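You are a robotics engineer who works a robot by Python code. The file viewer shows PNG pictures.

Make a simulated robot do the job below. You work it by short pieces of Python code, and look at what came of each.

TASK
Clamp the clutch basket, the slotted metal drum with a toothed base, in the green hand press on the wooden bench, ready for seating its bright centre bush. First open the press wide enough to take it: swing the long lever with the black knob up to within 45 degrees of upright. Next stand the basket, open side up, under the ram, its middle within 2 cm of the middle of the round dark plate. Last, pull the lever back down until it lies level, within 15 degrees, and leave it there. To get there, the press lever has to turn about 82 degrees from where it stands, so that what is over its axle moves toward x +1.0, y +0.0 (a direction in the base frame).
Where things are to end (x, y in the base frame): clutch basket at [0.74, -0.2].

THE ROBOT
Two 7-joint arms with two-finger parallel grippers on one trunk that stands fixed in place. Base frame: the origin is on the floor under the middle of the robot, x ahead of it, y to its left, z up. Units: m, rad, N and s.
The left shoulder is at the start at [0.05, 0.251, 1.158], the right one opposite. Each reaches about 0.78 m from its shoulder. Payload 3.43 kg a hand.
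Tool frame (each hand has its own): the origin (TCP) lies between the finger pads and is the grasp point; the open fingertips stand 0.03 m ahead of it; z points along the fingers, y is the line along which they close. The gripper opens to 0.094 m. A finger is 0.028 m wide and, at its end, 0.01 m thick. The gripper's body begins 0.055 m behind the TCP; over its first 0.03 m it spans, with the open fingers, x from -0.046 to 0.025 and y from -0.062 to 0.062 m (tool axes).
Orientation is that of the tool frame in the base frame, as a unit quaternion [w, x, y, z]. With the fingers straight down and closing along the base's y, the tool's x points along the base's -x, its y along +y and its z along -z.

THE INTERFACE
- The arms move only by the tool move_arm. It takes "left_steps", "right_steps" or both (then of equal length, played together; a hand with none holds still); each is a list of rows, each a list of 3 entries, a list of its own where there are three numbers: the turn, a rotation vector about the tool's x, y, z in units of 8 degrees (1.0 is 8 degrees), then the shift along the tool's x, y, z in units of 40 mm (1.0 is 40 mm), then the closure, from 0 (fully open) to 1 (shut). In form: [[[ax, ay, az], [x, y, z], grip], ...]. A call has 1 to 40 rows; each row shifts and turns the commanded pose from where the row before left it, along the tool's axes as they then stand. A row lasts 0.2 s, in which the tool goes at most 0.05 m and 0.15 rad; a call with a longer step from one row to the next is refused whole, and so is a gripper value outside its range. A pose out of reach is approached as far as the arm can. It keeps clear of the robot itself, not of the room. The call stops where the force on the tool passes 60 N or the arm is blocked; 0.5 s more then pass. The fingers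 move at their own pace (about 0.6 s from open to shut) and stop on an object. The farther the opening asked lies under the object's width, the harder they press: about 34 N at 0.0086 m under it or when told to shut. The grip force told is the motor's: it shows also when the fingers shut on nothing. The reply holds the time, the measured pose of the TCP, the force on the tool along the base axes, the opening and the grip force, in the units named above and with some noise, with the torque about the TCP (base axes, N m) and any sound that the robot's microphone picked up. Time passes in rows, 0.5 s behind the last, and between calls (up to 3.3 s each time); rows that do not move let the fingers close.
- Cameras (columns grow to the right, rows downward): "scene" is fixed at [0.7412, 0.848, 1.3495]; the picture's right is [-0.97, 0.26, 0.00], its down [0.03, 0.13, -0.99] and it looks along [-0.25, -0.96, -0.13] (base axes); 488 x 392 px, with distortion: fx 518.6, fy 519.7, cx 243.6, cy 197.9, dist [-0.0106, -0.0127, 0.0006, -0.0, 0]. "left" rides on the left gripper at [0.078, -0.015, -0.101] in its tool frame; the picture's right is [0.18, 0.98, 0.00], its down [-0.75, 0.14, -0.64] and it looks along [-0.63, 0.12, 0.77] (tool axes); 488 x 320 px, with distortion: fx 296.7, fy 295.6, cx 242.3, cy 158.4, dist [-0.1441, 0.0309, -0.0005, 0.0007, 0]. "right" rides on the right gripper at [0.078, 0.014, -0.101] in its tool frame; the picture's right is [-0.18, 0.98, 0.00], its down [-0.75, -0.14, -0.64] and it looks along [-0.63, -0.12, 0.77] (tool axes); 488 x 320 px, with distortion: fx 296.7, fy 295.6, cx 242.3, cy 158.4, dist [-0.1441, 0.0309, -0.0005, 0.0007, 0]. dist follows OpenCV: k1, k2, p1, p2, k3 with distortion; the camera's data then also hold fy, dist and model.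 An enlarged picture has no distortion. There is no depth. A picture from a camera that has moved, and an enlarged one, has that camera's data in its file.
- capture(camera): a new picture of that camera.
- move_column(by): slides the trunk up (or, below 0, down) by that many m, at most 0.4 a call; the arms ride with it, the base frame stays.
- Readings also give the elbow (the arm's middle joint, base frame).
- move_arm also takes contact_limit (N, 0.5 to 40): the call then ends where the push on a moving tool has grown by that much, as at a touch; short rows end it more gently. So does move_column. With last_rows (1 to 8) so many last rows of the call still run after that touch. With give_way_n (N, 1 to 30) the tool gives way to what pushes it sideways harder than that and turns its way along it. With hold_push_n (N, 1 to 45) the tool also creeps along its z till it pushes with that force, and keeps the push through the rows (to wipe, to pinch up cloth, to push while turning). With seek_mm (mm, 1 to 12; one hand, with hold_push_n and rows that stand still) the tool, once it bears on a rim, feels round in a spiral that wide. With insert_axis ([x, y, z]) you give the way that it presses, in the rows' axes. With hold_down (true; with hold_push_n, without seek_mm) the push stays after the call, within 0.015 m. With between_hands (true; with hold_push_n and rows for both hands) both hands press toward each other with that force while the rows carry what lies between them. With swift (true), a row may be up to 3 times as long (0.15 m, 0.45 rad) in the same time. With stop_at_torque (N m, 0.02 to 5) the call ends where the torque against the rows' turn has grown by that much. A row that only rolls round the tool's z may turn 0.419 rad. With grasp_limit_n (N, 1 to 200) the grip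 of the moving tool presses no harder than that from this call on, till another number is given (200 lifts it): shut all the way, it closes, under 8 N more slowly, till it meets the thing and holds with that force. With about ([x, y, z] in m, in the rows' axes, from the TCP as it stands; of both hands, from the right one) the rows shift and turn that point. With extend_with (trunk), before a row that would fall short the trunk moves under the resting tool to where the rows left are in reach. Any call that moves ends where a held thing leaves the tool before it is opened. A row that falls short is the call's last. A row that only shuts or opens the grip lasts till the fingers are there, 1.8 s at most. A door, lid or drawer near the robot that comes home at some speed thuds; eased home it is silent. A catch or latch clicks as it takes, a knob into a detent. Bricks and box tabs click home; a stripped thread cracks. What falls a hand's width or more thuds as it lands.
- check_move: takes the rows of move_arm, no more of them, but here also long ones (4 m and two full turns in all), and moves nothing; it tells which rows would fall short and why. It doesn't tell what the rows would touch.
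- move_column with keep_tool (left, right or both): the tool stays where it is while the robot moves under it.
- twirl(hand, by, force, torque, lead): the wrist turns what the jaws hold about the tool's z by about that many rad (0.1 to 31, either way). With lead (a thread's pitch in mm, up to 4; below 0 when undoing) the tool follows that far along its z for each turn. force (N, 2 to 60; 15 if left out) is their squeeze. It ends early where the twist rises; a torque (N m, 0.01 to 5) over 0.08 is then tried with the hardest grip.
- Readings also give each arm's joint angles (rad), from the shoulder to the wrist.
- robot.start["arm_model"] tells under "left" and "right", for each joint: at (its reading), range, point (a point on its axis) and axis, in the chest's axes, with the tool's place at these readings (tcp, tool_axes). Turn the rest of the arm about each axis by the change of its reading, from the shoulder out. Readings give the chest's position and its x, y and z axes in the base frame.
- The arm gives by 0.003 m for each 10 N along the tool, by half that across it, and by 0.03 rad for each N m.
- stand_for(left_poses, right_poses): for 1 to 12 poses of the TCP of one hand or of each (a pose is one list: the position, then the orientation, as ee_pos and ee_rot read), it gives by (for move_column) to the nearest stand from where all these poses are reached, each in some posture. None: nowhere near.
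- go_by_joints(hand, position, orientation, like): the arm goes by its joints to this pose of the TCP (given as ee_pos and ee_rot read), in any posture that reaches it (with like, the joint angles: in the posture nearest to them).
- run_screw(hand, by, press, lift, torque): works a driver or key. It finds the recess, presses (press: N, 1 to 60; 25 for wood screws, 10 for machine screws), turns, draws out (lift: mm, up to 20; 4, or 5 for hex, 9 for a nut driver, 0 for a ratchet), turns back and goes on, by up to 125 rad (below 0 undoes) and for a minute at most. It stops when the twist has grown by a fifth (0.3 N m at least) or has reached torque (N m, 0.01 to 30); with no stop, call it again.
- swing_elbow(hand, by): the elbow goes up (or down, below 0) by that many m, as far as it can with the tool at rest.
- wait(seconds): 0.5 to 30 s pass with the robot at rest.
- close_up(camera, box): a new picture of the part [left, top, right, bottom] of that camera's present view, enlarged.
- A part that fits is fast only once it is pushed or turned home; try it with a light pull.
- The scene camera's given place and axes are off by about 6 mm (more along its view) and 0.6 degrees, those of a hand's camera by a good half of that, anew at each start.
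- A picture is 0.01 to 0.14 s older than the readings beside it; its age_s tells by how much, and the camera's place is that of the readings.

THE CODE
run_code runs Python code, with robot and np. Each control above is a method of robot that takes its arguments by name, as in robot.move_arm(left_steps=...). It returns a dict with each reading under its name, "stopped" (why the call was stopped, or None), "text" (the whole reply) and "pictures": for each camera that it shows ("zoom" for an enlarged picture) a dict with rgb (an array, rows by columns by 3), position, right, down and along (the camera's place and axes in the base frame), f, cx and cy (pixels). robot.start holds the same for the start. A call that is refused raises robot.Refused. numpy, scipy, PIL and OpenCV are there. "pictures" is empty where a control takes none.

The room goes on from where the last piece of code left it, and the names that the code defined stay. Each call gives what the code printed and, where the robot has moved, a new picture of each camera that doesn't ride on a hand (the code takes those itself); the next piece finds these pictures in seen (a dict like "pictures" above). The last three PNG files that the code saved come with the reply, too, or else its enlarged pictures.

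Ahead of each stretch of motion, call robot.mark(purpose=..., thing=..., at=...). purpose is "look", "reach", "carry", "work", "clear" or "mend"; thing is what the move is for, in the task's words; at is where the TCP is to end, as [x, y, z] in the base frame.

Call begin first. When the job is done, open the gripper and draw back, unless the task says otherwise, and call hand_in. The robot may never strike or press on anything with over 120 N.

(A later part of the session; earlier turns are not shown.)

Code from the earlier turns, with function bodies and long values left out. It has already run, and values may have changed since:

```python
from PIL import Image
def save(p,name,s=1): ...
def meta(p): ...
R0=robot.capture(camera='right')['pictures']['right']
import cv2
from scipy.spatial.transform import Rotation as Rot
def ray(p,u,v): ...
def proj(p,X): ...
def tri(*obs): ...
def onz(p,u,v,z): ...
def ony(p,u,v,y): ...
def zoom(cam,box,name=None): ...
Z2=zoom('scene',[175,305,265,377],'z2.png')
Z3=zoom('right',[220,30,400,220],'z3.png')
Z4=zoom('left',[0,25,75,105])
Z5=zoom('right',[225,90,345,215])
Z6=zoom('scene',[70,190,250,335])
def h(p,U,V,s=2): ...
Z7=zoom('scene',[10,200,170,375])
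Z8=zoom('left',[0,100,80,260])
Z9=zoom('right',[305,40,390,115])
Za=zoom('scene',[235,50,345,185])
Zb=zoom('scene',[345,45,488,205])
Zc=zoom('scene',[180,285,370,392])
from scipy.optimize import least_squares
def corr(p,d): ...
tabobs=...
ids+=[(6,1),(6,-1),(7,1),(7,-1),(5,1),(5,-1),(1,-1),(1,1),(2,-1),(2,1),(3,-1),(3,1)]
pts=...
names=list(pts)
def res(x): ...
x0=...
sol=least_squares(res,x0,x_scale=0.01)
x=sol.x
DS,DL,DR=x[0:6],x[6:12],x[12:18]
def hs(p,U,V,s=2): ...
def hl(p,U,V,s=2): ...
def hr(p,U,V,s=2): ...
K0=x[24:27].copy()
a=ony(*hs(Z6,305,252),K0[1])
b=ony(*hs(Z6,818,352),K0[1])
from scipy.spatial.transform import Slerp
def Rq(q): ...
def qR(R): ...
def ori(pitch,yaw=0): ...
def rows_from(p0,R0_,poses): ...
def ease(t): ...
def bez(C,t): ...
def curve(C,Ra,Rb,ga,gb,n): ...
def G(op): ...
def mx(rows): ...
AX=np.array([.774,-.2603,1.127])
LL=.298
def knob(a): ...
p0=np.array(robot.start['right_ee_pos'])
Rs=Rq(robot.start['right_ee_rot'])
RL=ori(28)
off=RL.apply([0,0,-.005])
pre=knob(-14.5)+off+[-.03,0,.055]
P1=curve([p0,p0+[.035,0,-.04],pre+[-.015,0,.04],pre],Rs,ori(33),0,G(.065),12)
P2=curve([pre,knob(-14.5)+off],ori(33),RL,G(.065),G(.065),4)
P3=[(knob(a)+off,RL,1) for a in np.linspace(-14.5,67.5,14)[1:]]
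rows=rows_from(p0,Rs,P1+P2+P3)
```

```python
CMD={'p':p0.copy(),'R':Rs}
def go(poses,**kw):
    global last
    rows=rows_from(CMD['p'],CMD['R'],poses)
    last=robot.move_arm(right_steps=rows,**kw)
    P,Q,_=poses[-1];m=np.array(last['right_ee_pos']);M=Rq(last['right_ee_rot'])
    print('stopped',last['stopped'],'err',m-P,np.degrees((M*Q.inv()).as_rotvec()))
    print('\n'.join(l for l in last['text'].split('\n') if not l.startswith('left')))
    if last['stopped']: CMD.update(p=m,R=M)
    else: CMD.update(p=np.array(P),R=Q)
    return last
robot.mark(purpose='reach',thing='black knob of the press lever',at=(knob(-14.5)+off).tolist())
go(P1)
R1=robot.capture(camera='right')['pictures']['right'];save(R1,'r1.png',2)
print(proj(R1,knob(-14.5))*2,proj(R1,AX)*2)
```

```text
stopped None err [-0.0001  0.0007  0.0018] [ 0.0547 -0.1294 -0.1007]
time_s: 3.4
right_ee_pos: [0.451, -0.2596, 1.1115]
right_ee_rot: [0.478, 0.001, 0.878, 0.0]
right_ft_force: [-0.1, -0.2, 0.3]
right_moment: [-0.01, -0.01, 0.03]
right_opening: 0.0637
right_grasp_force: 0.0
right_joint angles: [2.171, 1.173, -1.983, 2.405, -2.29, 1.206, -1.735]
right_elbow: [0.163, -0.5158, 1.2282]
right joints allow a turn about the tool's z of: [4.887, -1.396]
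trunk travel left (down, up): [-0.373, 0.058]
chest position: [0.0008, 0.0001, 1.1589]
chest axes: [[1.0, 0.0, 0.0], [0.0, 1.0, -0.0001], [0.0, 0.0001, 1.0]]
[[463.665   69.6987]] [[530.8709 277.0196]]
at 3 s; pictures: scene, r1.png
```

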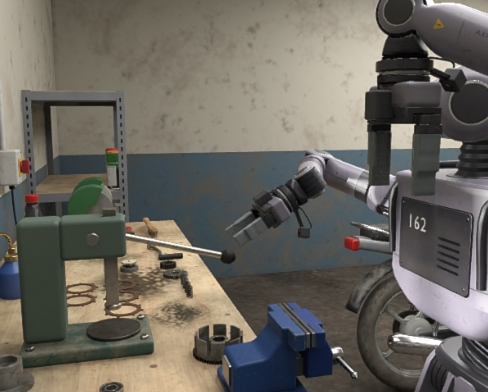

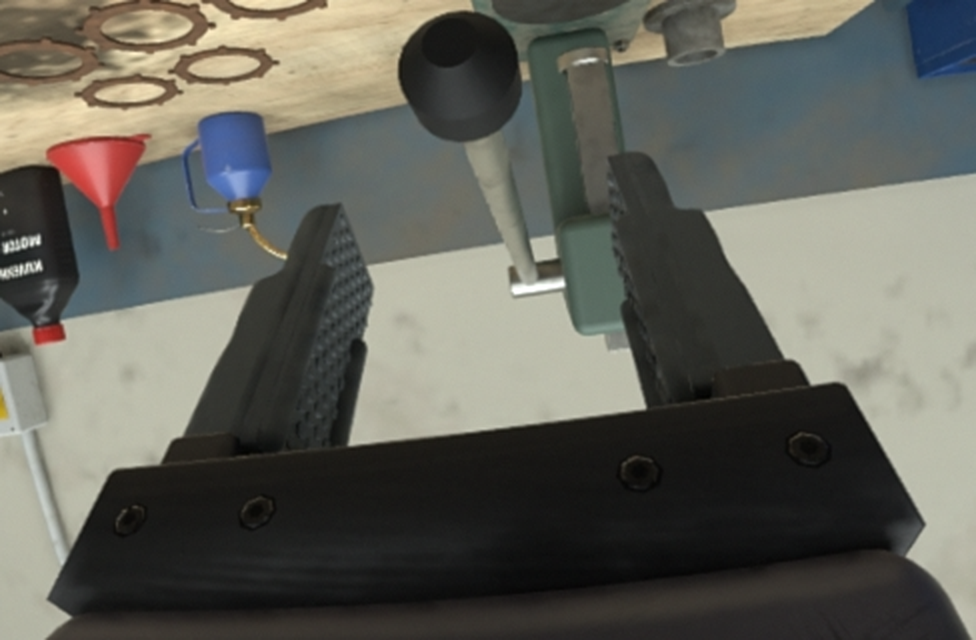

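```python
def camR(p): return np.stack([p['right'],p['down'],p['along']],1)
DRc=np.concatenate([camR(R0).T@DR[:3],camR(R0).T@DR[3:]])
def cr(p): return corr(p,np.concatenate([camR(p)@DRc[:3],camR(p)@DRc[3:]]))
def hr(p,U,V,s=2): return h(cr(p),U,V,s)
print(proj(cr(R1),knob(-14.5))*2+.5,proj(cr(R1),AX)*2+.5)
print(tri(hr(R1,461,76),hr(Z5,312,111),hs(Z6,857,359)))
Y1=zoom('right',[190,0,340,180]);save(Y1,'y1.png',2)
print(proj(cr(Y1),[knob(-14.5),AX,[.74,-.2,.978]])*2+.5)
```

```text
[[459.1052  75.4265]] [[528.3266 276.629 ]]
(array([ 0.4854, -0.26  ,  1.0524]), [0.0003, 0.0006, 0.0007])
[[361.4847 148.7697]
 [479.417  499.0369]
 [573.3297 105.2091]]
at 3 s; pictures: y1.png
```

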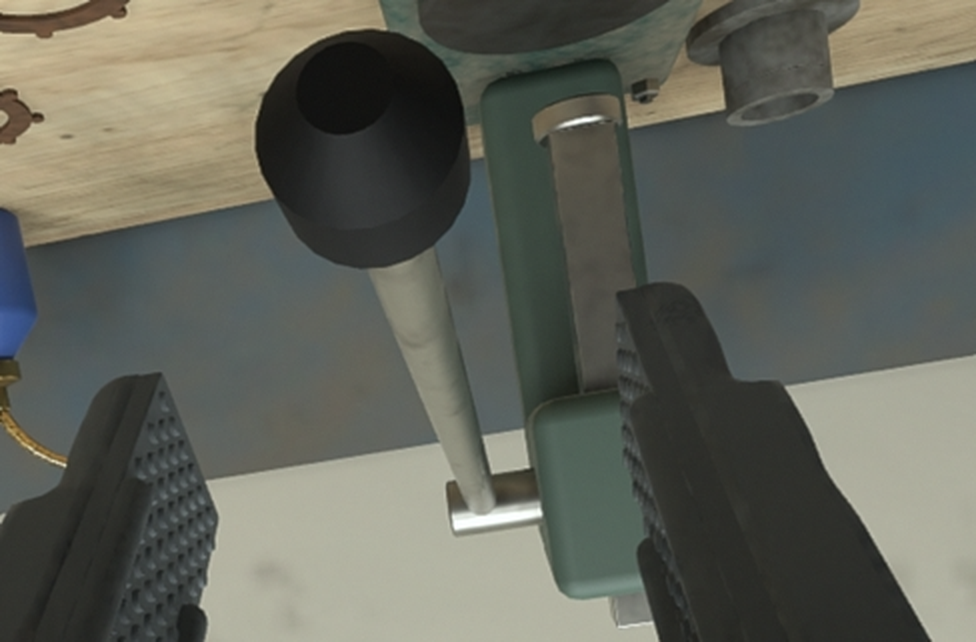

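```python
AX=np.array([.774,-.260,1.127])
kp=knob(-14.5)+off+[0,0,-.001]
P2=curve([pre,kp],ori(33),RL,G(.065),G(.055),4)+[(kp,RL,1)]
go(P2,grasp_limit_n=14)
R2=robot.capture(camera='right')['pictures']['right'];save(R2,'r2.png',2)
Y=zoom('scene',[170,190,330,300]);save(Y,'y2.png',2)
```

```text
stopped None err [-0.0008 -0.0005  0.0011] [-0.2753 -0.0061  0.2357]
time_s: 6.3
right_ee_pos: [0.4803, -0.2605, 1.0548]
right_ee_rot: [0.515, -0.003, 0.857, -0.001]
right_ft_force: [-0.7, 0.1, 0.0]
right_moment: [0.0, 0.04, 0.02]
right_opening: 0.032
right_grasp_force: 13.4
right_joint angles: [1.991, 1.124, -2.096, 2.349, -2.676, 1.117, -1.553]
right_elbow: [0.1873, -0.5137, 1.2073]
right joints allow a turn about the tool's z of: [4.887, -1.745]
trunk travel left (down, up): [-0.373, 0.058]
chest position: [0.0003, 0.0007, 1.1597]
chest axes: [[1.0, 0.0, 0.0], [0.0, 1.0, 0.0], [0.0, 0.0, 1.0]]
at 6 s; pictures: scene, r2.png, y2.png
```

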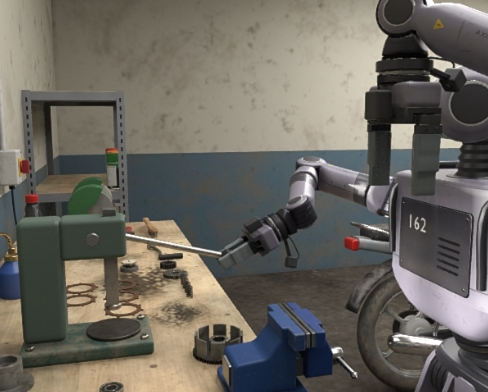

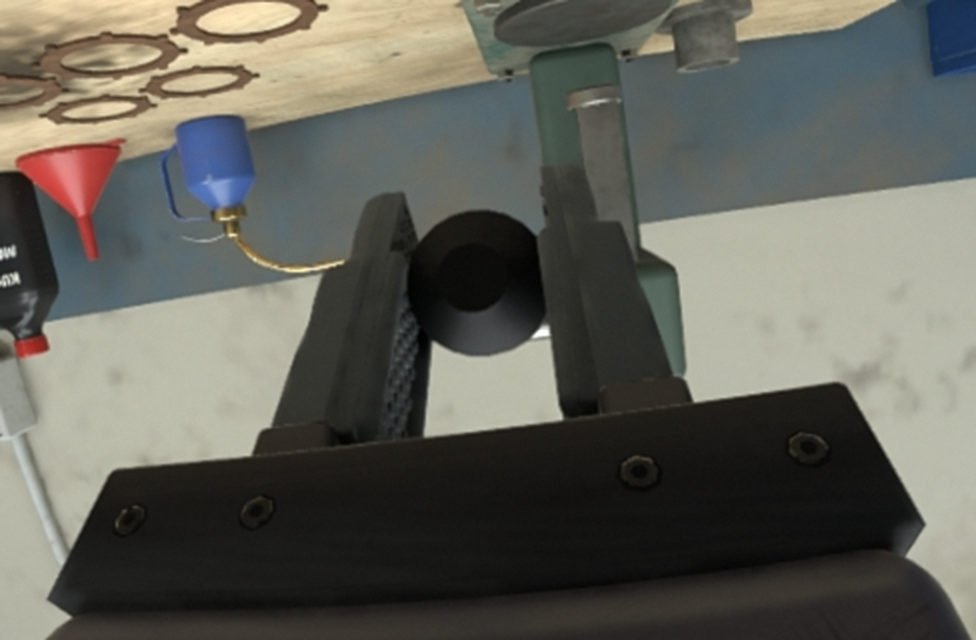

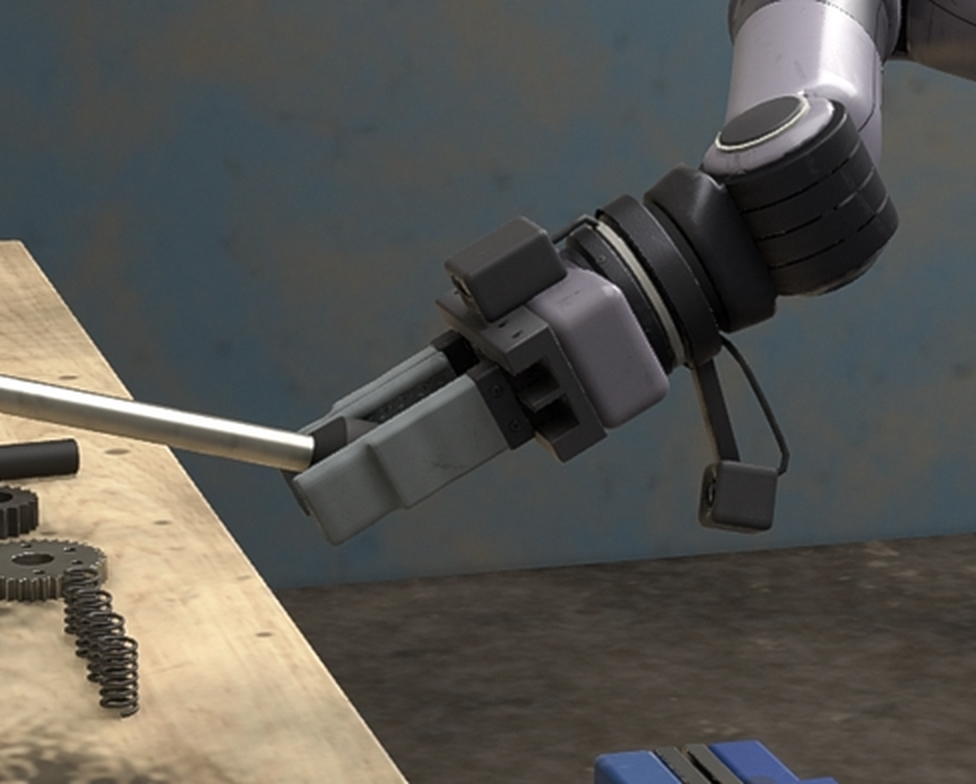

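```python
off2=off+[0,0,-.001]
robot.mark(purpose='work',thing='press lever, swung up',at=(knob(67.5)+off2).tolist())
angs=[-13,-10,-6,-1.5,3,7.5,12,16.5,20]
go([(knob(a)+off2,RL,1) for a in angs])
R3=robot.capture(camera='right')['pictures']['right'];save(R3,'r3.png',2)
Y=zoom('scene',[70,130,330,340]);save(Y,'y2.png',2)
```

```text
stopped None err [-0.0038  0.0007  0.0001] [-0.2164  0.5051  0.1375]
time_s: 8.5
right_ee_pos: [0.4858, -0.2593, 1.2304]
right_ee_rot: [0.511, -0.002, 0.859, -0.001]
right_ft_force: [-10.7, -0.1, -4.0]
right_moment: [0.05, 0.16, -0.05]
right_opening: 0.032
right_grasp_force: 13.6
right_joint angles: [2.356, 1.058, -1.852, 2.145, -1.998, 1.216, -1.962]
right_elbow: [0.1694, -0.5046, 1.2686]
right joints allow a turn about the tool's z of: [5.061, -1.047]
trunk travel left (down, up): [-0.373, 0.058]
chest position: [-0.0012, -0.0004, 1.1586]
chest axes: [[1.0, 0.0, 0.0013], [0.0, 1.0, 0.0003], [-0.0013, -0.0003, 1.0]]
at 9 s; pictures: scene, r3.png, y2.png
```

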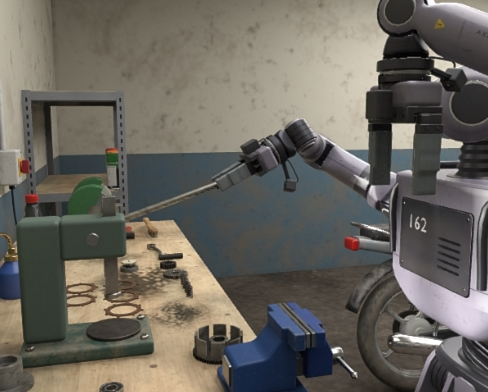

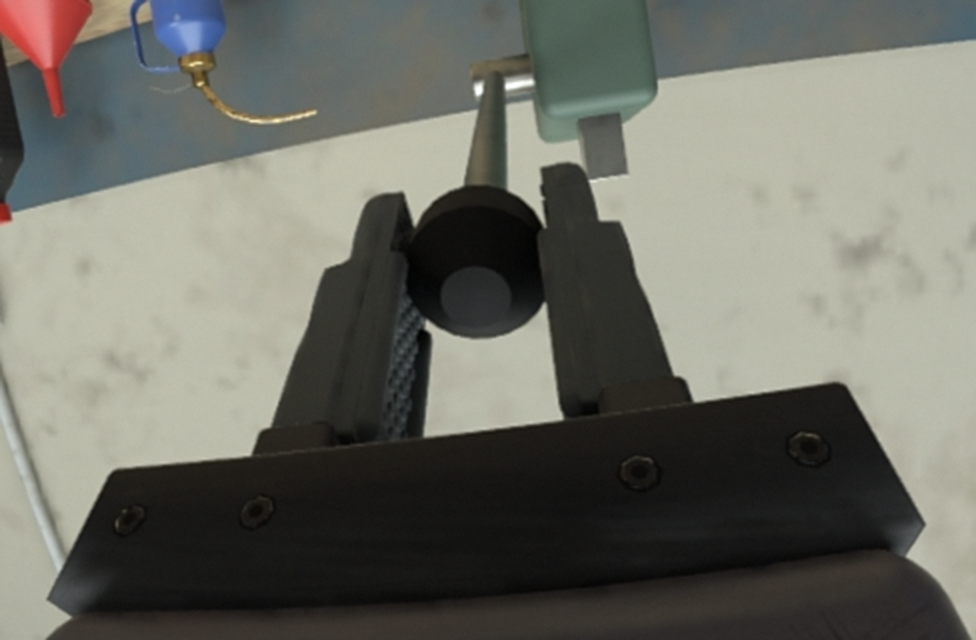

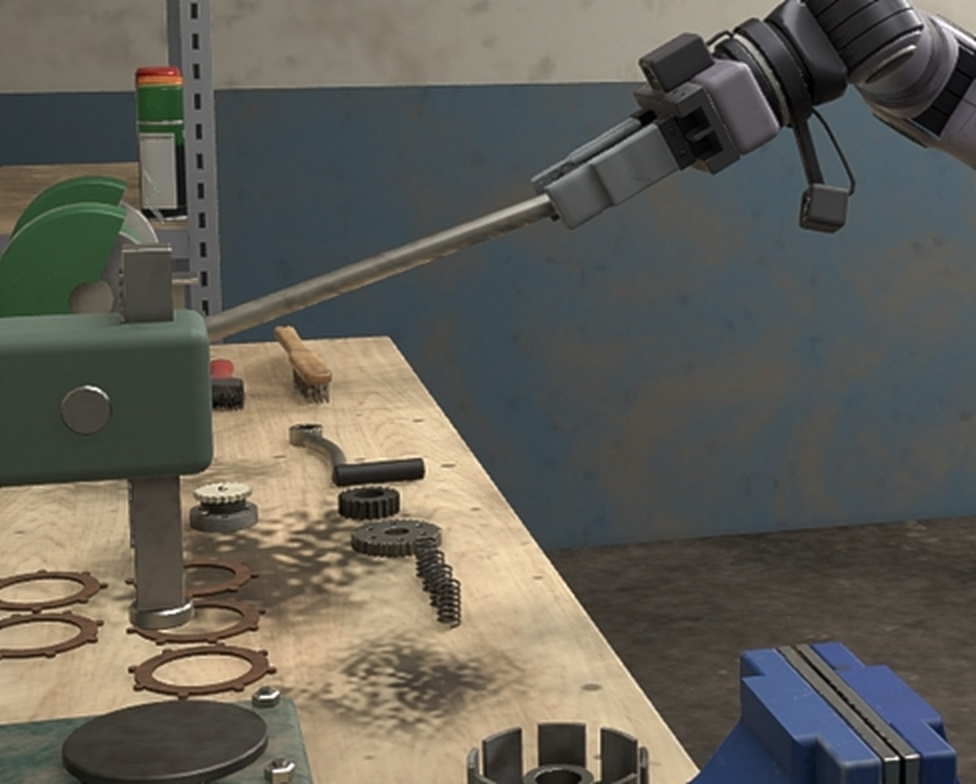

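```python
def lever_from_hand(p,U,V):
    o,d=ray(*hr(p,U,V));A=np.arange(-20,100,.05)
    e=[np.linalg.norm(np.cross(knob(a)-o,d)) for a in A];i=int(np.argmin(e));return A[i],e[i]
def intool(X,r=None):
    r=r or last;return Rq(r['right_ee_rot']).inv().apply(np.array(X)-np.array(r['right_ee_pos']))
a,e=lever_from_hand(R3,478,261);print(a,e,intool(knob(a)))
A=ony(*hs(Y,212,327),-.26);B=ony(*hs(Y,548,206),-.26);print(A,B,np.degrees(np.arctan2(B[2]-A[2],A[0]-B[0])),np.degrees(np.arctan2(B[2]-AX[2],AX[0]-B[0])))
print(lever_from_hand(R2,483,283))
for pe in(28,32,35,38):
    ps=[]
    for t in np.linspace(0,1,12)[1:]:
        Q=ori(28+(pe-28)*t);ps.append((knob(a+(67.5-a)*t)-Q.apply([.005,0,.005]),Q,1))
    print(pe,robot.check_move(right_steps=rows_from(CMD['p'],CMD['R'],ps))['text'])
```

```text
18.650000000000546 0.00043513231595491156 [ 0.0043 -0.0007  0.009 ]
[ 0.7063 -0.26    1.1508] [ 0.5117 -0.26    1.214 ] 17.992177269943816 18.349716578472254
(np.float64(-14.599999999999923), np.float64(0.0012239462032580812))
28 every row is in reach
32 every row is in reach
35 every row is in reach
38 right hand would fall short: row 11 (row 11: joint 7 at its end (1 is at the shoulder); short by 0.004 m and 0.0 rad; the last pose is in reach with the trunk moved by 0.05 m; with extend_with the robot looks for a place from which the rows are in reach)
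at 9 s; pictures: scene
```

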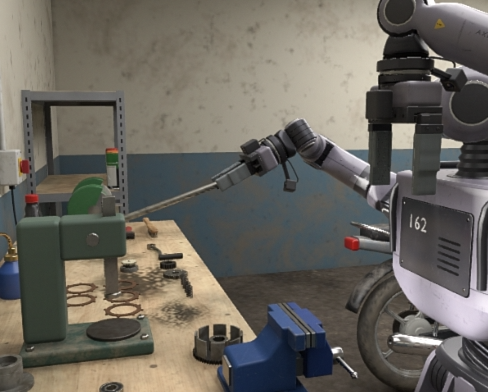

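```python
def swing(a0,angs,k,pitches,p_start,creep):
    k=np.array(k,float);ps=[];ap=a0;pp=p_start
    for a,pt in zip(angs,pitches):
        Q=ori(pt);t=np.array([np.sin(np.radians(a)),0,np.cos(np.radians(a))])
        k=k-Q.inv().apply(t)*creep*np.radians((a-ap)-(pt-pp));ap=a;pp=pt
        ps.append((knob(a)-Q.apply(k),Q,1))
    return ps,k
angs=[21,24.5,29,34,39,44,49,54,58.5,62.5,66,68]
ps,k=swing(18.65,angs,[.0043,0,.0085],np.linspace(28,32,13)[1:],28,.006);print(k)
robot.mark(purpose='work',thing='press lever, swung up',at=ps[-1][0].tolist())
go(ps,grasp_limit_n=30)
R4=robot.capture(camera='right')['pictures']['right'];save(R4,'r4.png',2)
Y=zoom('scene',[30,40,330,350]);save(Y,'y2.png',2)
```

```text
[0.0088 0.     0.0073]
stopped None err [-0.0038 -0.0003  0.0037] [0.1449 0.1023 0.2113]
time_s: 11.4
right_ee_pos: [0.657, -0.2603, 1.4183]
right_ee_rot: [0.484, -0.001, 0.875, 0.002]
right_ft_force: [-6.6, -0.6, -1.1]
right_moment: [0.05, 0.07, 0.06]
right_opening: 0.0322
right_grasp_force: 26.8
right_joint angles: [2.283, 0.278, -1.695, 0.534, -1.539, 1.22, -2.873]
right_elbow: [0.2728, -0.3146, 1.3459]
right joints allow a turn about the tool's z of: [5.76, 0.0]
trunk travel left (down, up): [-0.373, 0.058]
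chest position: [0.0006, -0.0001, 1.1571]
chest axes: [[1.0, 0.0, 0.0009], [0.0, 1.0, -0.0002], [-0.0009, 0.0002, 1.0]]
at 11 s; pictures: scene, r4.png, y2.png
```

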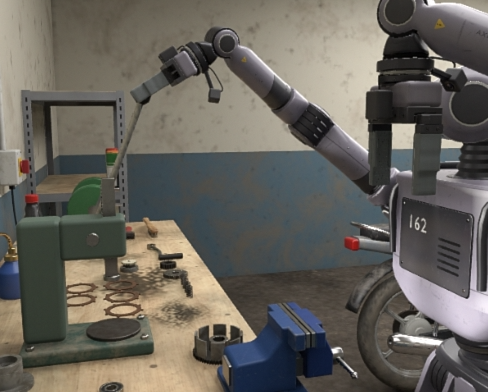

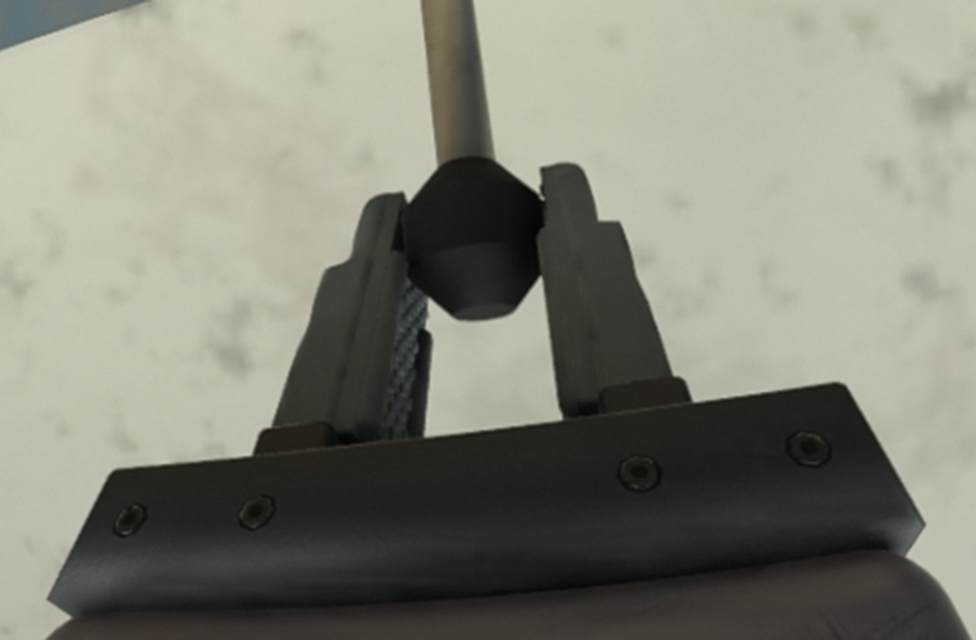

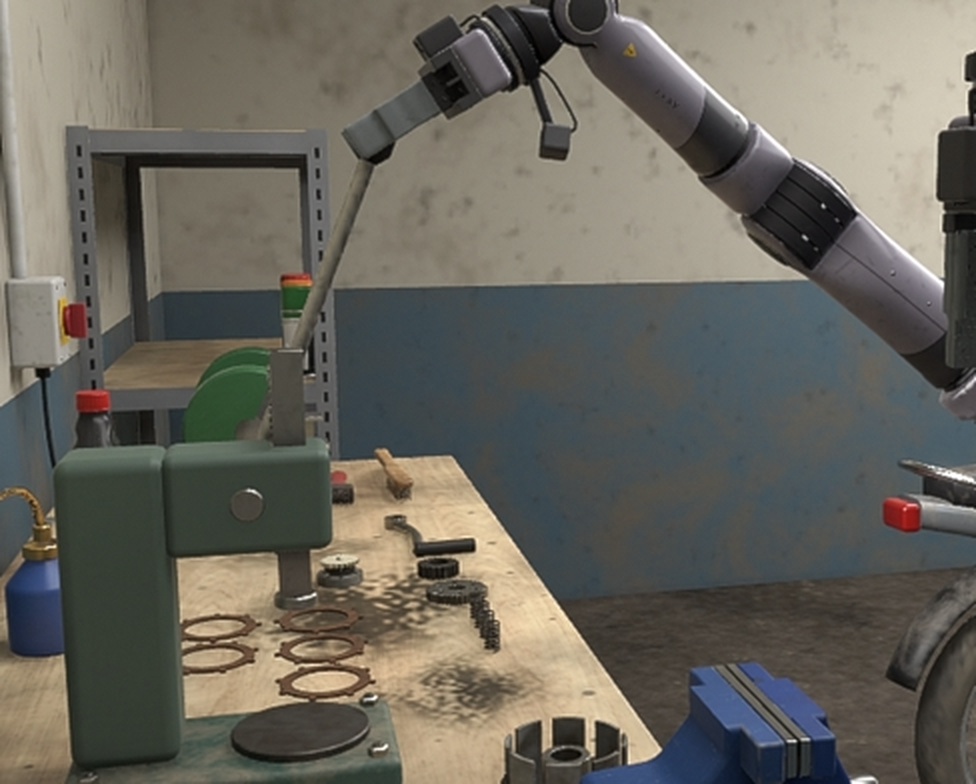

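```python
a,e=lever_from_hand(R4,473,234);print(a,e,intool(knob(a)))
B=ony(*hs(Y,367,164),-.26);print(np.degrees(np.arctan2(B[2]-AX[2],AX[0]-B[0])))
print('ram foot',ony(*hs(Y,297,609),-.183))
BC=np.array([.5402,-.1051,.9405]);PH=-14.6
def basket_tcp(C,yaw,pitch=45,d=.020,s=0,Rm=.0467):
    Q=ori(pitch,yaw);y=np.radians(yaw);t=np.array([np.cos(y),np.sin(y),0]);n=np.array([np.sin(y),-np.cos(y),0])
    corner=np.array(C)+Rm*n+s*t+[0,0,-d]
    return corner-Q.apply([.014,0,.03]),Q
gp,RG=basket_tcp(BC,PH+45);print(gp)
pl,_=basket_tcp([.74,-.2,.9405+.036],PH+45);print(pl)
here=CMD['p'].copy();RH=CMD['R']
back=here+[-.075,0,.0]
preB=gp+[-.025,-.015,.055]
PA=[(here+[-.003,0,.002],RH,G(.06))]
PA+=[(here+[-.018,0,.004],RH,G(.06)),(here+[-.045,0,.003],RH,G(.06)),(back+[0,0,-.008],RH,G(.06))]
def curve2(C,Ra,Rb,ga,gb,ts):
    s=Slerp([0,1],Rot.concatenate([Ra,Rb]))
    return [(bez(C,t),s(t),ga+(gb-ga)*t) for t in ts]
ts=np.cumsum([1]*11+[.85,.65,.4]);ts=ts/ts[-1]
PB=curve2([PA[-1][0],PA[-1][0]+[-.1,0,-.06],preB+[-.04,-.02,.13],preB],RH,RG,G(.06),G(.024),ts)
PC=curve([preB,gp+[0,0,.03],gp],RG,RG,G(.024),G(.024),5)
PD=curve([gp,gp+[0,0,.09],pl+[-.05,0,.04],pl+[0,0,.02],pl],RG,RG,1,1,12)
rows=rows_from(here,RH,PA+PB+PC+PD);print(len(rows),mx(rows))
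print(robot.check_move(right_steps=rows)['text'])
for P,Q,g in PA+PB:print(P)
```

```text
68.20000000000125 7.788420511477696e-05 [0.009  0.0002 0.0131]
68.40826872280597
ram foot [ 0.7398 -0.183   1.0381]
[ 0.5541 -0.1511  0.9516]
[ 0.7539 -0.246   0.9876]
35 (np.float64(0.04465150881225075), np.float64(0.04319224089405159))
right hand would fall short: row 29, 30, 31, 32, 33 (row 29: joint 7 at its end (1 is at the shoulder); short by 0.024 m and 0.0 rad; no clear posture reaches the last pose from here; it does with the tool turned by [-0.035, -0.454, -0.262] rad about the base axes; with extend_with the robot looks for a place from which the rows are in reach)
[ 0.6578 -0.26    1.4166]
[ 0.6428 -0.26    1.4186]
[ 0.6158 -0.26    1.4176]
[ 0.5858 -0.26    1.4066]
[ 0.5644 -0.2587  1.39  ]
[ 0.5465 -0.2551  1.3687]
[ 0.532  -0.2496  1.3433]
[ 0.5206 -0.2425  1.3144]
[ 0.5122 -0.2341  1.2826]
[ 0.5066 -0.2249  1.2487]
[ 0.5036 -0.2151  1.2132]
[ 0.503  -0.2052  1.1768]
[ 0.5047 -0.1955  1.1401]
[ 0.5084 -0.1863  1.1038]
[ 0.514  -0.178   1.0685]
[ 0.5201 -0.172   1.0398]
[ 0.5255 -0.1681  1.0189]
[ 0.5291 -0.1661  1.0066]
at 11 s; pictures: scene
```

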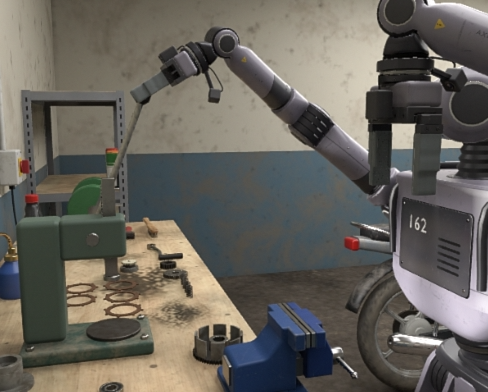

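```python
KA=68.3
for yg,yp in[(-14.6,-5),(-14.6,0),(-14.6,5),(30.4,0),(30.4,8)]:
    gp,RG=basket_tcp(BC,yg,40,.019,.002);pl,RP=basket_tcp([.74,-.2,.9765],yp,40,.019,.002)
    preB=gp+[-.025,-.008,.055]
    PB=curve2([PA[-1][0],PA[-1][0]+[-.1,0,-.06],preB+[-.01,-.03,.13],preB],RH,RG,G(.06),G(.024),ts)
    PC=curve([preB,gp+[0,0,.03],gp],RG,RG,G(.024),G(.024),5)
    PD=curve([gp,gp+[0,0,.09],pl+[-.05,0,.04],pl+[0,0,.02],pl],RG,RP,1,1,12)+[(pl+[.012,0,0],RP,1)]
    rows=rows_from(here,RH,PA+PB+PC+PD);print(yg,yp,gp,pl,len(rows),mx(rows))
    c=robot.check_move(right_steps=rows);print(c['text'])
print(c.keys())
```

```text
-14.6 -5 [ 0.5168 -0.1473  0.9515] [ 0.724  -0.2455  0.9875] 36 (np.float64(0.02251028848322549), np.float64(0.04483837589571188))
every row is in reach
-14.6 0 [ 0.5168 -0.1473  0.9515] [ 0.728  -0.2467  0.9875] 36 (np.float64(0.03155733052622157), np.float64(0.04568522674509457))
every row is in reach
-14.6 5 [ 0.5168 -0.1473  0.9515] [ 0.7321 -0.2476  0.9875] 36 (np.float64(0.04236463550095499), np.float64(0.04651721473586431))
every row is in reach
30.4 0 [ 0.5535 -0.1514  0.9515] [ 0.728  -0.2467  0.9875] 36 (np.float64(0.06570841424637917), np.float64(0.03868613655784742))
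every row is in reach
30.4 8 [ 0.5535 -0.1514  0.9515] [ 0.7346 -0.2479  0.9875] 36 (np.float64(0.04841672628680571), np.float64(0.03998090488481817))
every row is in reach
dict_keys(['stopped', 'text', 'every row is in reach', 'pictures'])
at 11 s; pictures: scene
```

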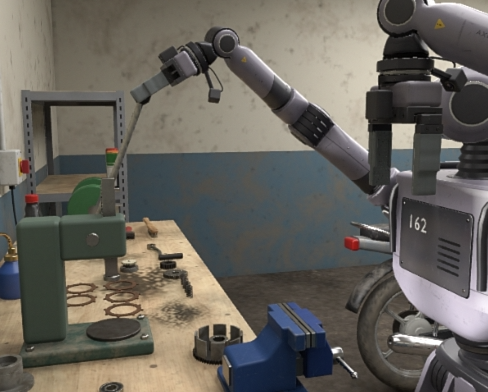

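```python
robot.mark(purpose='clear',thing='press lever',at=PA[-1][0].tolist())
go([PA[0],PA[0],PA[0]])
R5=robot.capture(camera='right')['pictures']['right'];save(R5,'r5.png',2)
```

```text
stopped None err [-0.0003 -0.0014  0.0007] [ 0.0446 -0.2538  0.1557]
time_s: 12.0
right_ee_pos: [0.6575, -0.2614, 1.4173]
right_ee_rot: [0.487, -0.001, 0.874, 0.001]
right_ft_force: [-0.2, -0.1, 0.7]
right_mean force: [-0.24, 0.1, 0.24]
right_moment: [0.0, -0.02, -0.01]
right_opening: 0.0599
right_grasp_force: 0.0
right_joint angles: [2.286, 0.291, -1.696, 0.562, -1.546, 1.211, -2.859]
right_elbow: [0.2747, -0.3212, 1.3473]
right joints allow a turn about the tool's z of: [5.76, 0.0]
trunk travel left (down, up): [-0.373, 0.058]
chest position: [0.0006, 0.0008, 1.1569]
chest axes: [[1.0, 0.0, 0.0], [0.0, 1.0, 0.0001], [0.0, -0.0001, 1.0]]
at 12 s; pictures: scene, r5.png
```

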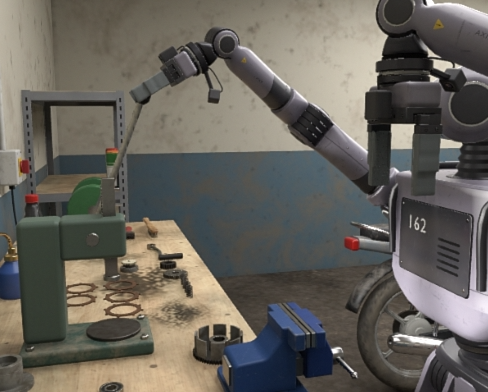

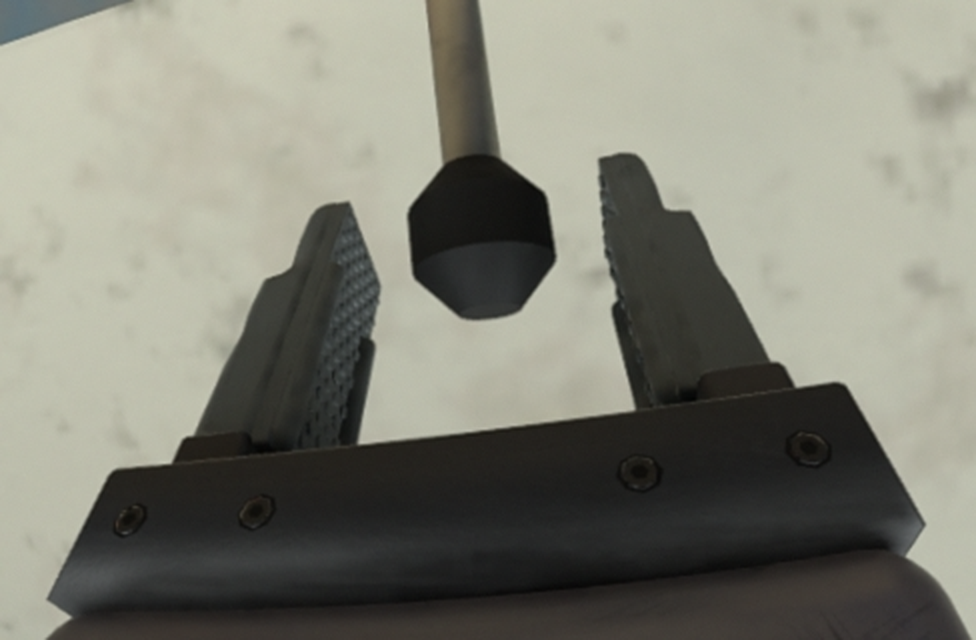

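```python
gp,RG=basket_tcp(BC,PH,40,.019,.002)
preB=gp+[-.022,0,.042]
PB=curve2([PA[-1][0],PA[-1][0]+[-.09,0,-.06],preB+[0,-.03,.13],preB],RH,RG,G(.06),G(.020),ts)
rows=rows_from(CMD['p'],CMD['R'],PA[1:]+PB);print(mx(rows),robot.check_move(right_steps=rows)['text'])
robot.mark(purpose='reach',thing='clutch basket',at=gp.tolist())
go(PA[1:]+PB)
R6=robot.capture(camera='right')['pictures']['right']
def rimpts(C,ph,R=.0467,ha=16.15):
    return np.array([[C[0]+R*np.cos(np.radians(ph+45*i+s*ha)),C[1]+R*np.sin(np.radians(ph+45*i+s*ha)),C[2]] for i in range(8) for s in(-1,1)])
def overlay(p,X,name,s=2):
    im=np.array(Image.fromarray(np.asarray(p['rgb']).astype('uint8')).resize((p['rgb'].shape[1]*s,p['rgb'].shape[0]*s),Image.LANCZOS))
    for u,v in (proj(p,X)+.5)*s-.5:
        if abs(u)<5000 and abs(v)<5000: cv2.circle(im,(int(round(u)),int(round(v))),2,(255,0,0),-1)
    Image.fromarray(im).save(name)
overlay(cr(R6),rimpts(BC,PH),'r6.png')
Y6=zoom('scene',[175,285,285,377]);overlay(corr(Y6,DS),rimpts(BC,PH),'y6.png')
```

```text
(np.float64(0.02251028848322549), np.float64(0.03986754873952291)) every row is in reach
stopped None err [0.002  0.0004 0.0014] [-0.1427 -0.427   0.1157]
time_s: 15.8
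right_ee_pos: [0.4968, -0.1469, 0.9949]
right_ee_rot: [0.423, 0.114, 0.898, -0.054]
right_ft_force: [0.5, 0.0, 0.0]
right_moment: [-0.02, 0.02, -0.02]
right_opening: 0.0208
right_grasp_force: 0.0
right_joint angles: [1.92, 0.454, -2.105, 2.049, -2.328, 1.391, -1.108]
right_elbow: [0.3107, -0.3663, 1.2445]
right joints allow a turn about the tool's z of: [4.712, -2.269]
trunk travel left (down, up): [-0.373, 0.058]
chest position: [0.001, 0.0005, 1.1596]
chest axes: [[1.0, 0.0, -0.0001], [0.0, 1.0, 0.0], [0.0001, 0.0, 1.0]]
at 16 s; pictures: scene, r6.png, y6.png
```

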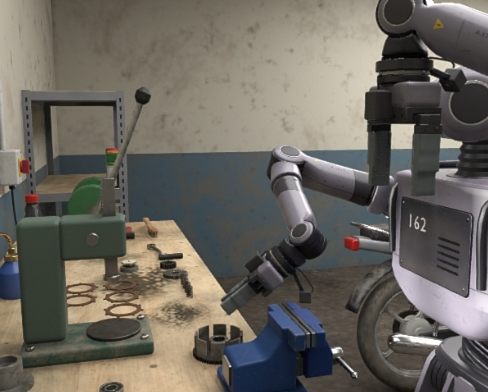

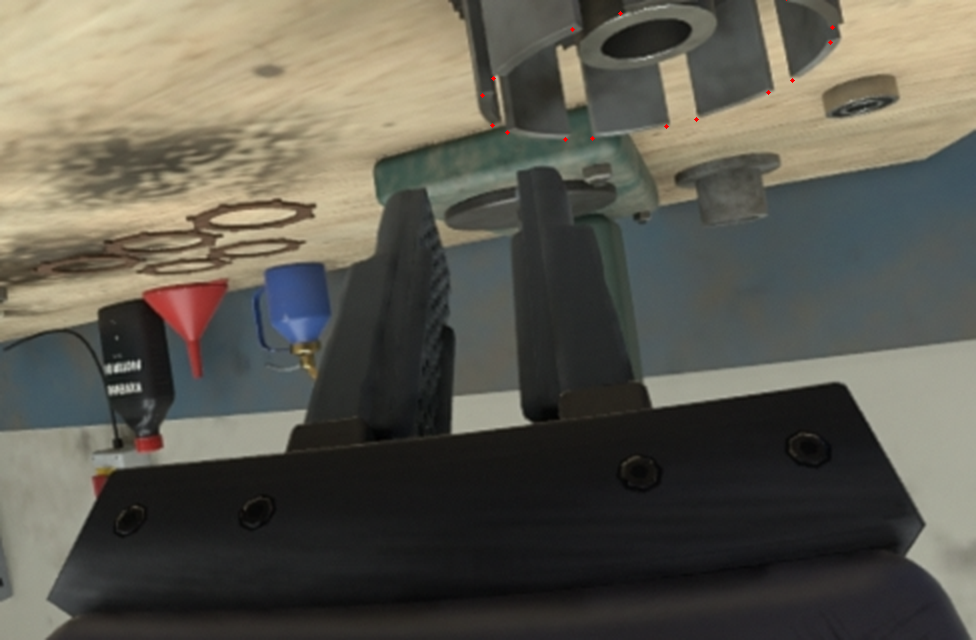

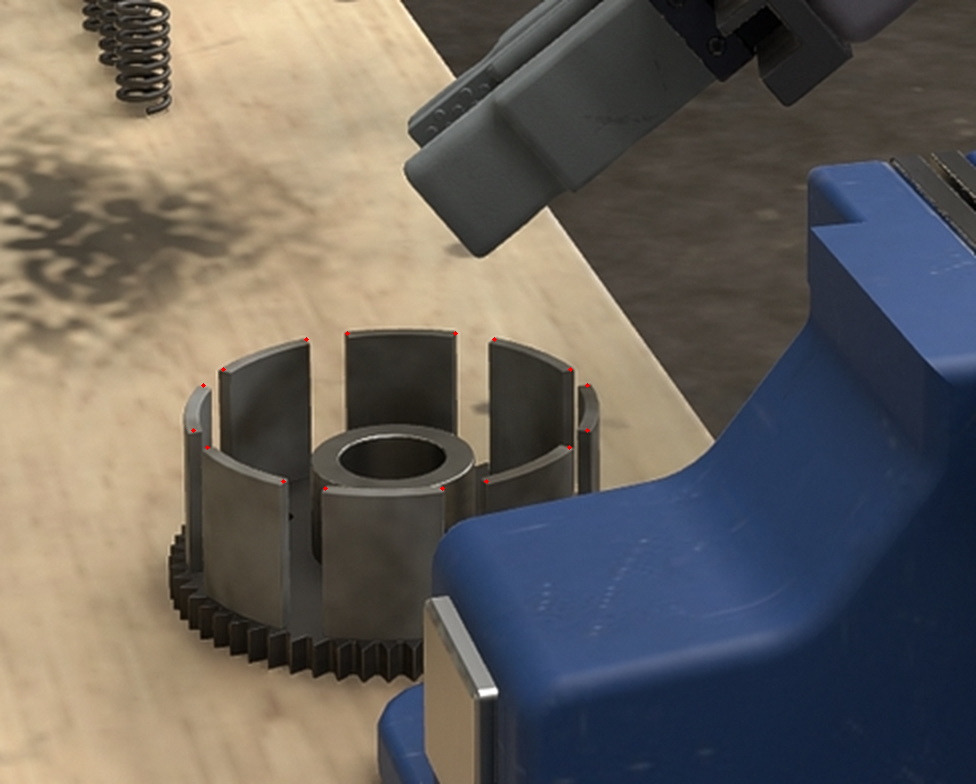

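```python
BC=np.array([.5402,-.1053,.9400])
gp,RG=basket_tcp(BC,PH,40,.020,.003)
PC=curve([preB,gp+[0,0,.028],gp+[0,0,.018],gp],RG,RG,G(.020),G(.020),6)
go(PC+[(gp,RG,1)],grasp_limit_n=200)
R7=robot.capture(camera='right')['pictures']['right']
overlay(cr(R7),rimpts(BC,PH),'r7.png')
Y7=zoom('scene',[175,285,285,377]);overlay(corr(Y7,DS),rimpts(BC,PH),'y7.png')
```

```text
stopped None err [ 0.001  -0.0008  0.0015] [-0.097  -0.0702  0.1105]
time_s: 18.0
right_ee_pos: [0.5188, -0.1485, 0.9515]
right_ee_rot: [0.42, 0.114, 0.899, -0.054]
right_ft_force: [0.2, 0.3, 1.7]
right_moment: [-0.11, 0.04, 0.01]
right_opening: 0.0054
right_grasp_force: 34.1
right_joint angles: [1.815, 0.417, -2.15, 1.929, -2.417, 1.325, -1.094]
right_elbow: [0.3221, -0.3572, 1.2158]
right joints allow a turn about the tool's z of: [4.712, -2.269]
trunk travel left (down, up): [-0.373, 0.058]
chest position: [0.0007, 0.0006, 1.1596]
chest axes: [[1.0, 0.0, 0.0002], [0.0, 1.0, -0.0001], [-0.0002, 0.0001, 1.0]]
at 18 s; pictures: scene, r7.png, y7.png
```

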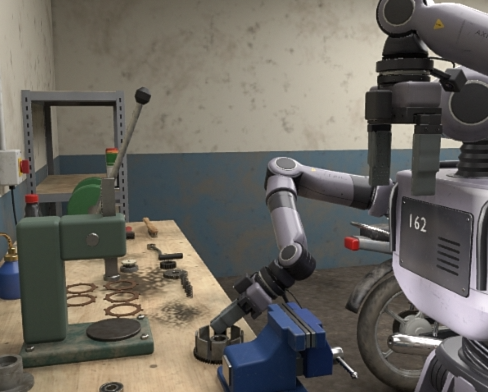

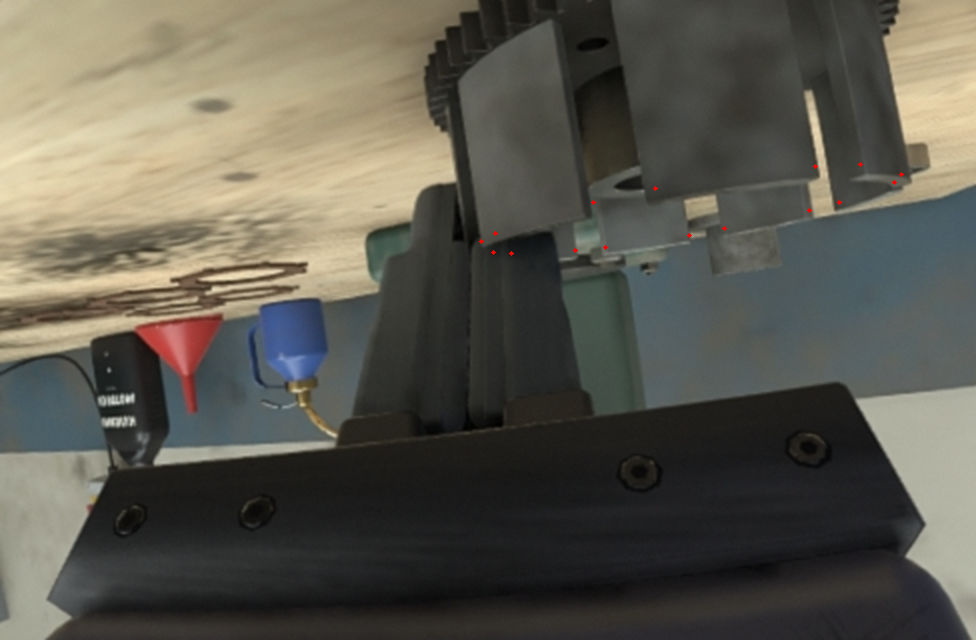

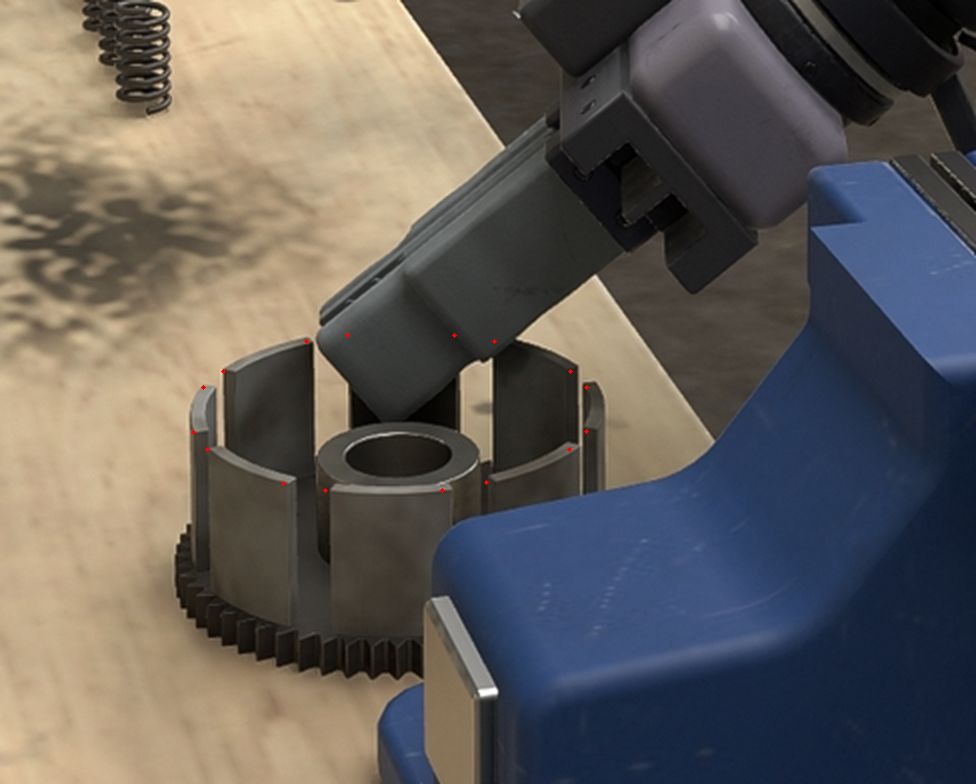

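```python
gmeas=np.array(last['right_ee_pos']);Rg=Rq(last['right_ee_rot'])
BC2=np.array([.5385,-.1065,.9400])
cT=intool(BC2);rimT=np.array([intool(X) for X in rimpts(BC2,PH+.5)]);print(cT)
pl,RP=basket_tcp([.74,-.2,.976],3,40,.020,.003)
robot.mark(purpose='carry',thing='clutch basket',at=pl.tolist())
mid=gp+[.04,-.035,.062];RM=ori(40,-9)
PD1=curve([gp,gp+[0,0,.035],gp+[.012,-.012,.055],mid],RG,RM,1,1,7)
go(PD1)
def fromtool(X): return Rq(last['right_ee_rot']).apply(X)+np.array(last['right_ee_pos'])
R8=robot.capture(camera='right')['pictures']['right']
overlay(cr(R8),fromtool(rimT),'r7.png')
Y8=zoom('scene',[130,255,260,365]);overlay(corr(Y8,DS),fromtool(rimT),'y7.png')
```

```text
[0.0033 0.0456 0.0139]
stopped None err [ 0.0013 -0.0014  0.0019] [-0.0918  0.0151 -0.0349]
time_s: 19.9
right_ee_pos: [0.5591, -0.1841, 1.0139]
right_ee_rot: [0.421, 0.071, 0.903, -0.034]
right_ft_force: [-1.0, -0.3, -6.6]
right_moment: [-0.32, 0.14, -0.01]
right_opening: 0.0054
right_grasp_force: 34.1
right_joint angles: [1.953, 0.576, -2.124, 1.885, -2.313, 1.138, -1.393]
right_elbow: [0.2961, -0.3996, 1.2458]
right joints allow a turn about the tool's z of: [5.061, -1.92]
trunk travel left (down, up): [-0.373, 0.058]
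chest position: [0.0015, 0.0005, 1.1596]
chest axes: [[1.0, 0.0, -0.0007], [0.0, 1.0, 0.0], [0.0007, 0.0, 1.0]]
at 20 s; pictures: scene, r7.png, y7.png
```

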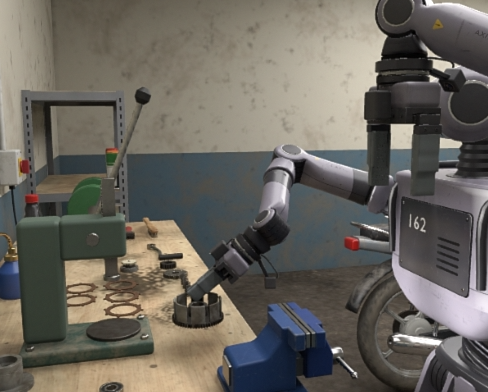

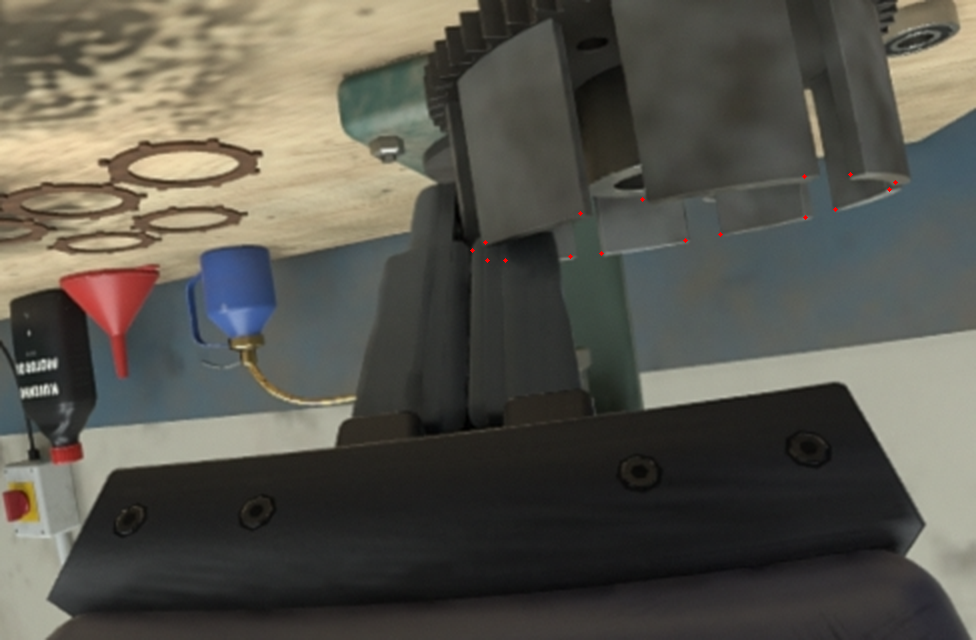

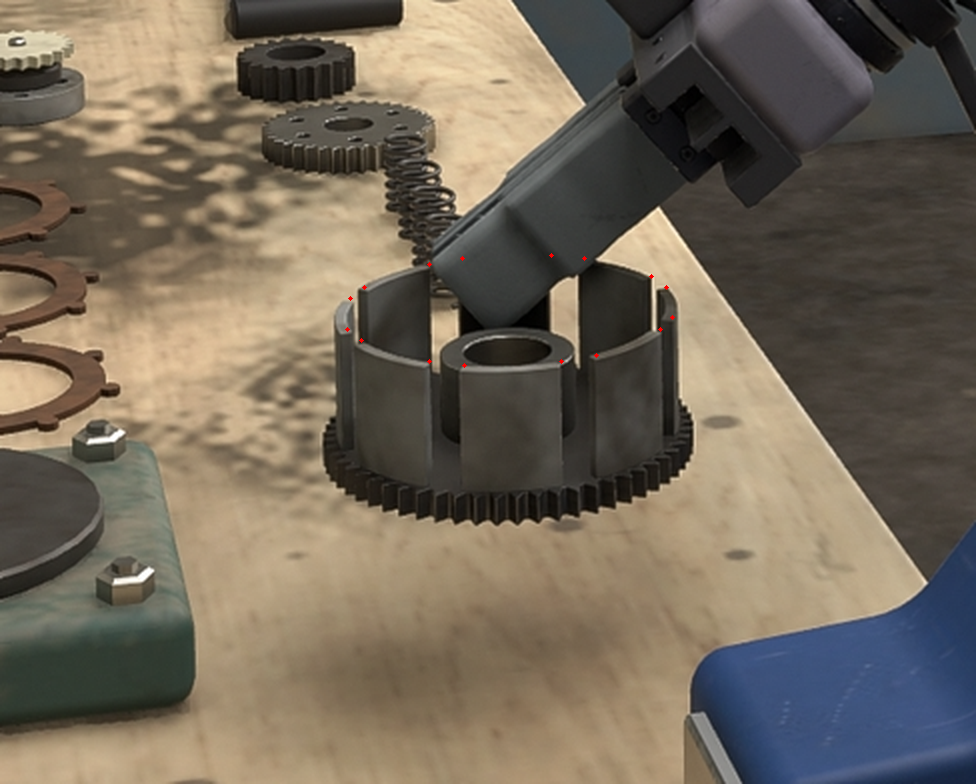

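```python
RP=ori(40,3)
pl=np.array([.74,-.1998,.976])-RP.apply(cT)-[.001,0,.001];print(pl)
ov=pl+[0,0,.008]
PD2=curve([mid,mid+[.05,-.04,.002],ov+[-.06,0,.008],ov],RM,RP,1,1,11)
rows=rows_from(CMD['p'],CMD['R'],PD2+[(pl-[0,0,.006],RP,1)]);print(mx(rows),robot.check_move(right_steps=rows)['text'])
robot.mark(purpose='carry',thing='clutch basket',at=pl.tolist())
go(PD2)
R9=robot.capture(camera='right')['pictures']['right']
circ=np.array([[.74+.055*np.cos(t),-.2+.055*np.sin(t),.934] for t in np.linspace(0,2*np.pi,25)])
overlay(cr(R9),np.vstack([fromtool(rimT),circ]),'r7.png')
Y9=zoom('scene',[60,235,200,360]);overlay(corr(Y9,DS),np.vstack([fromtool(rimT),circ]),'y7.png')
print(fromtool(cT))
```

```text
[ 0.7329 -0.2458  0.9865]
(np.float64(0.028481255712484495), np.float64(0.02617111791866882)) every row is in reach
stopped None err [ 0.0001 -0.0011  0.0021] [ 0.1752 -0.05   -0.3903]
time_s: 23.2
right_ee_pos: [0.733, -0.2469, 0.9966]
right_ee_rot: [0.423, -0.02, 0.906, 0.011]
right_ft_force: [0.9, -0.4, -8.0]
right_moment: [-0.28, 0.04, 0.0]
right_opening: 0.0054
right_grasp_force: 34.9
right_joint angles: [1.728, 0.415, -2.103, 0.948, -1.773, 0.532, -2.344]
right_elbow: [0.3276, -0.3543, 1.1922]
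right joints allow a turn about the tool's z of: [5.585, -0.524]
trunk travel left (down, up): [-0.373, 0.058]
chest position: [0.0009, -0.0006, 1.1592]
chest axes: [[1.0, 0.0, -0.0009], [0.0, 1.0, 0.0002], [0.0009, -0.0002, 1.0]]
[ 0.7395 -0.2009  0.9853]
at 23 s; pictures: scene, r7.png, y7.png
```

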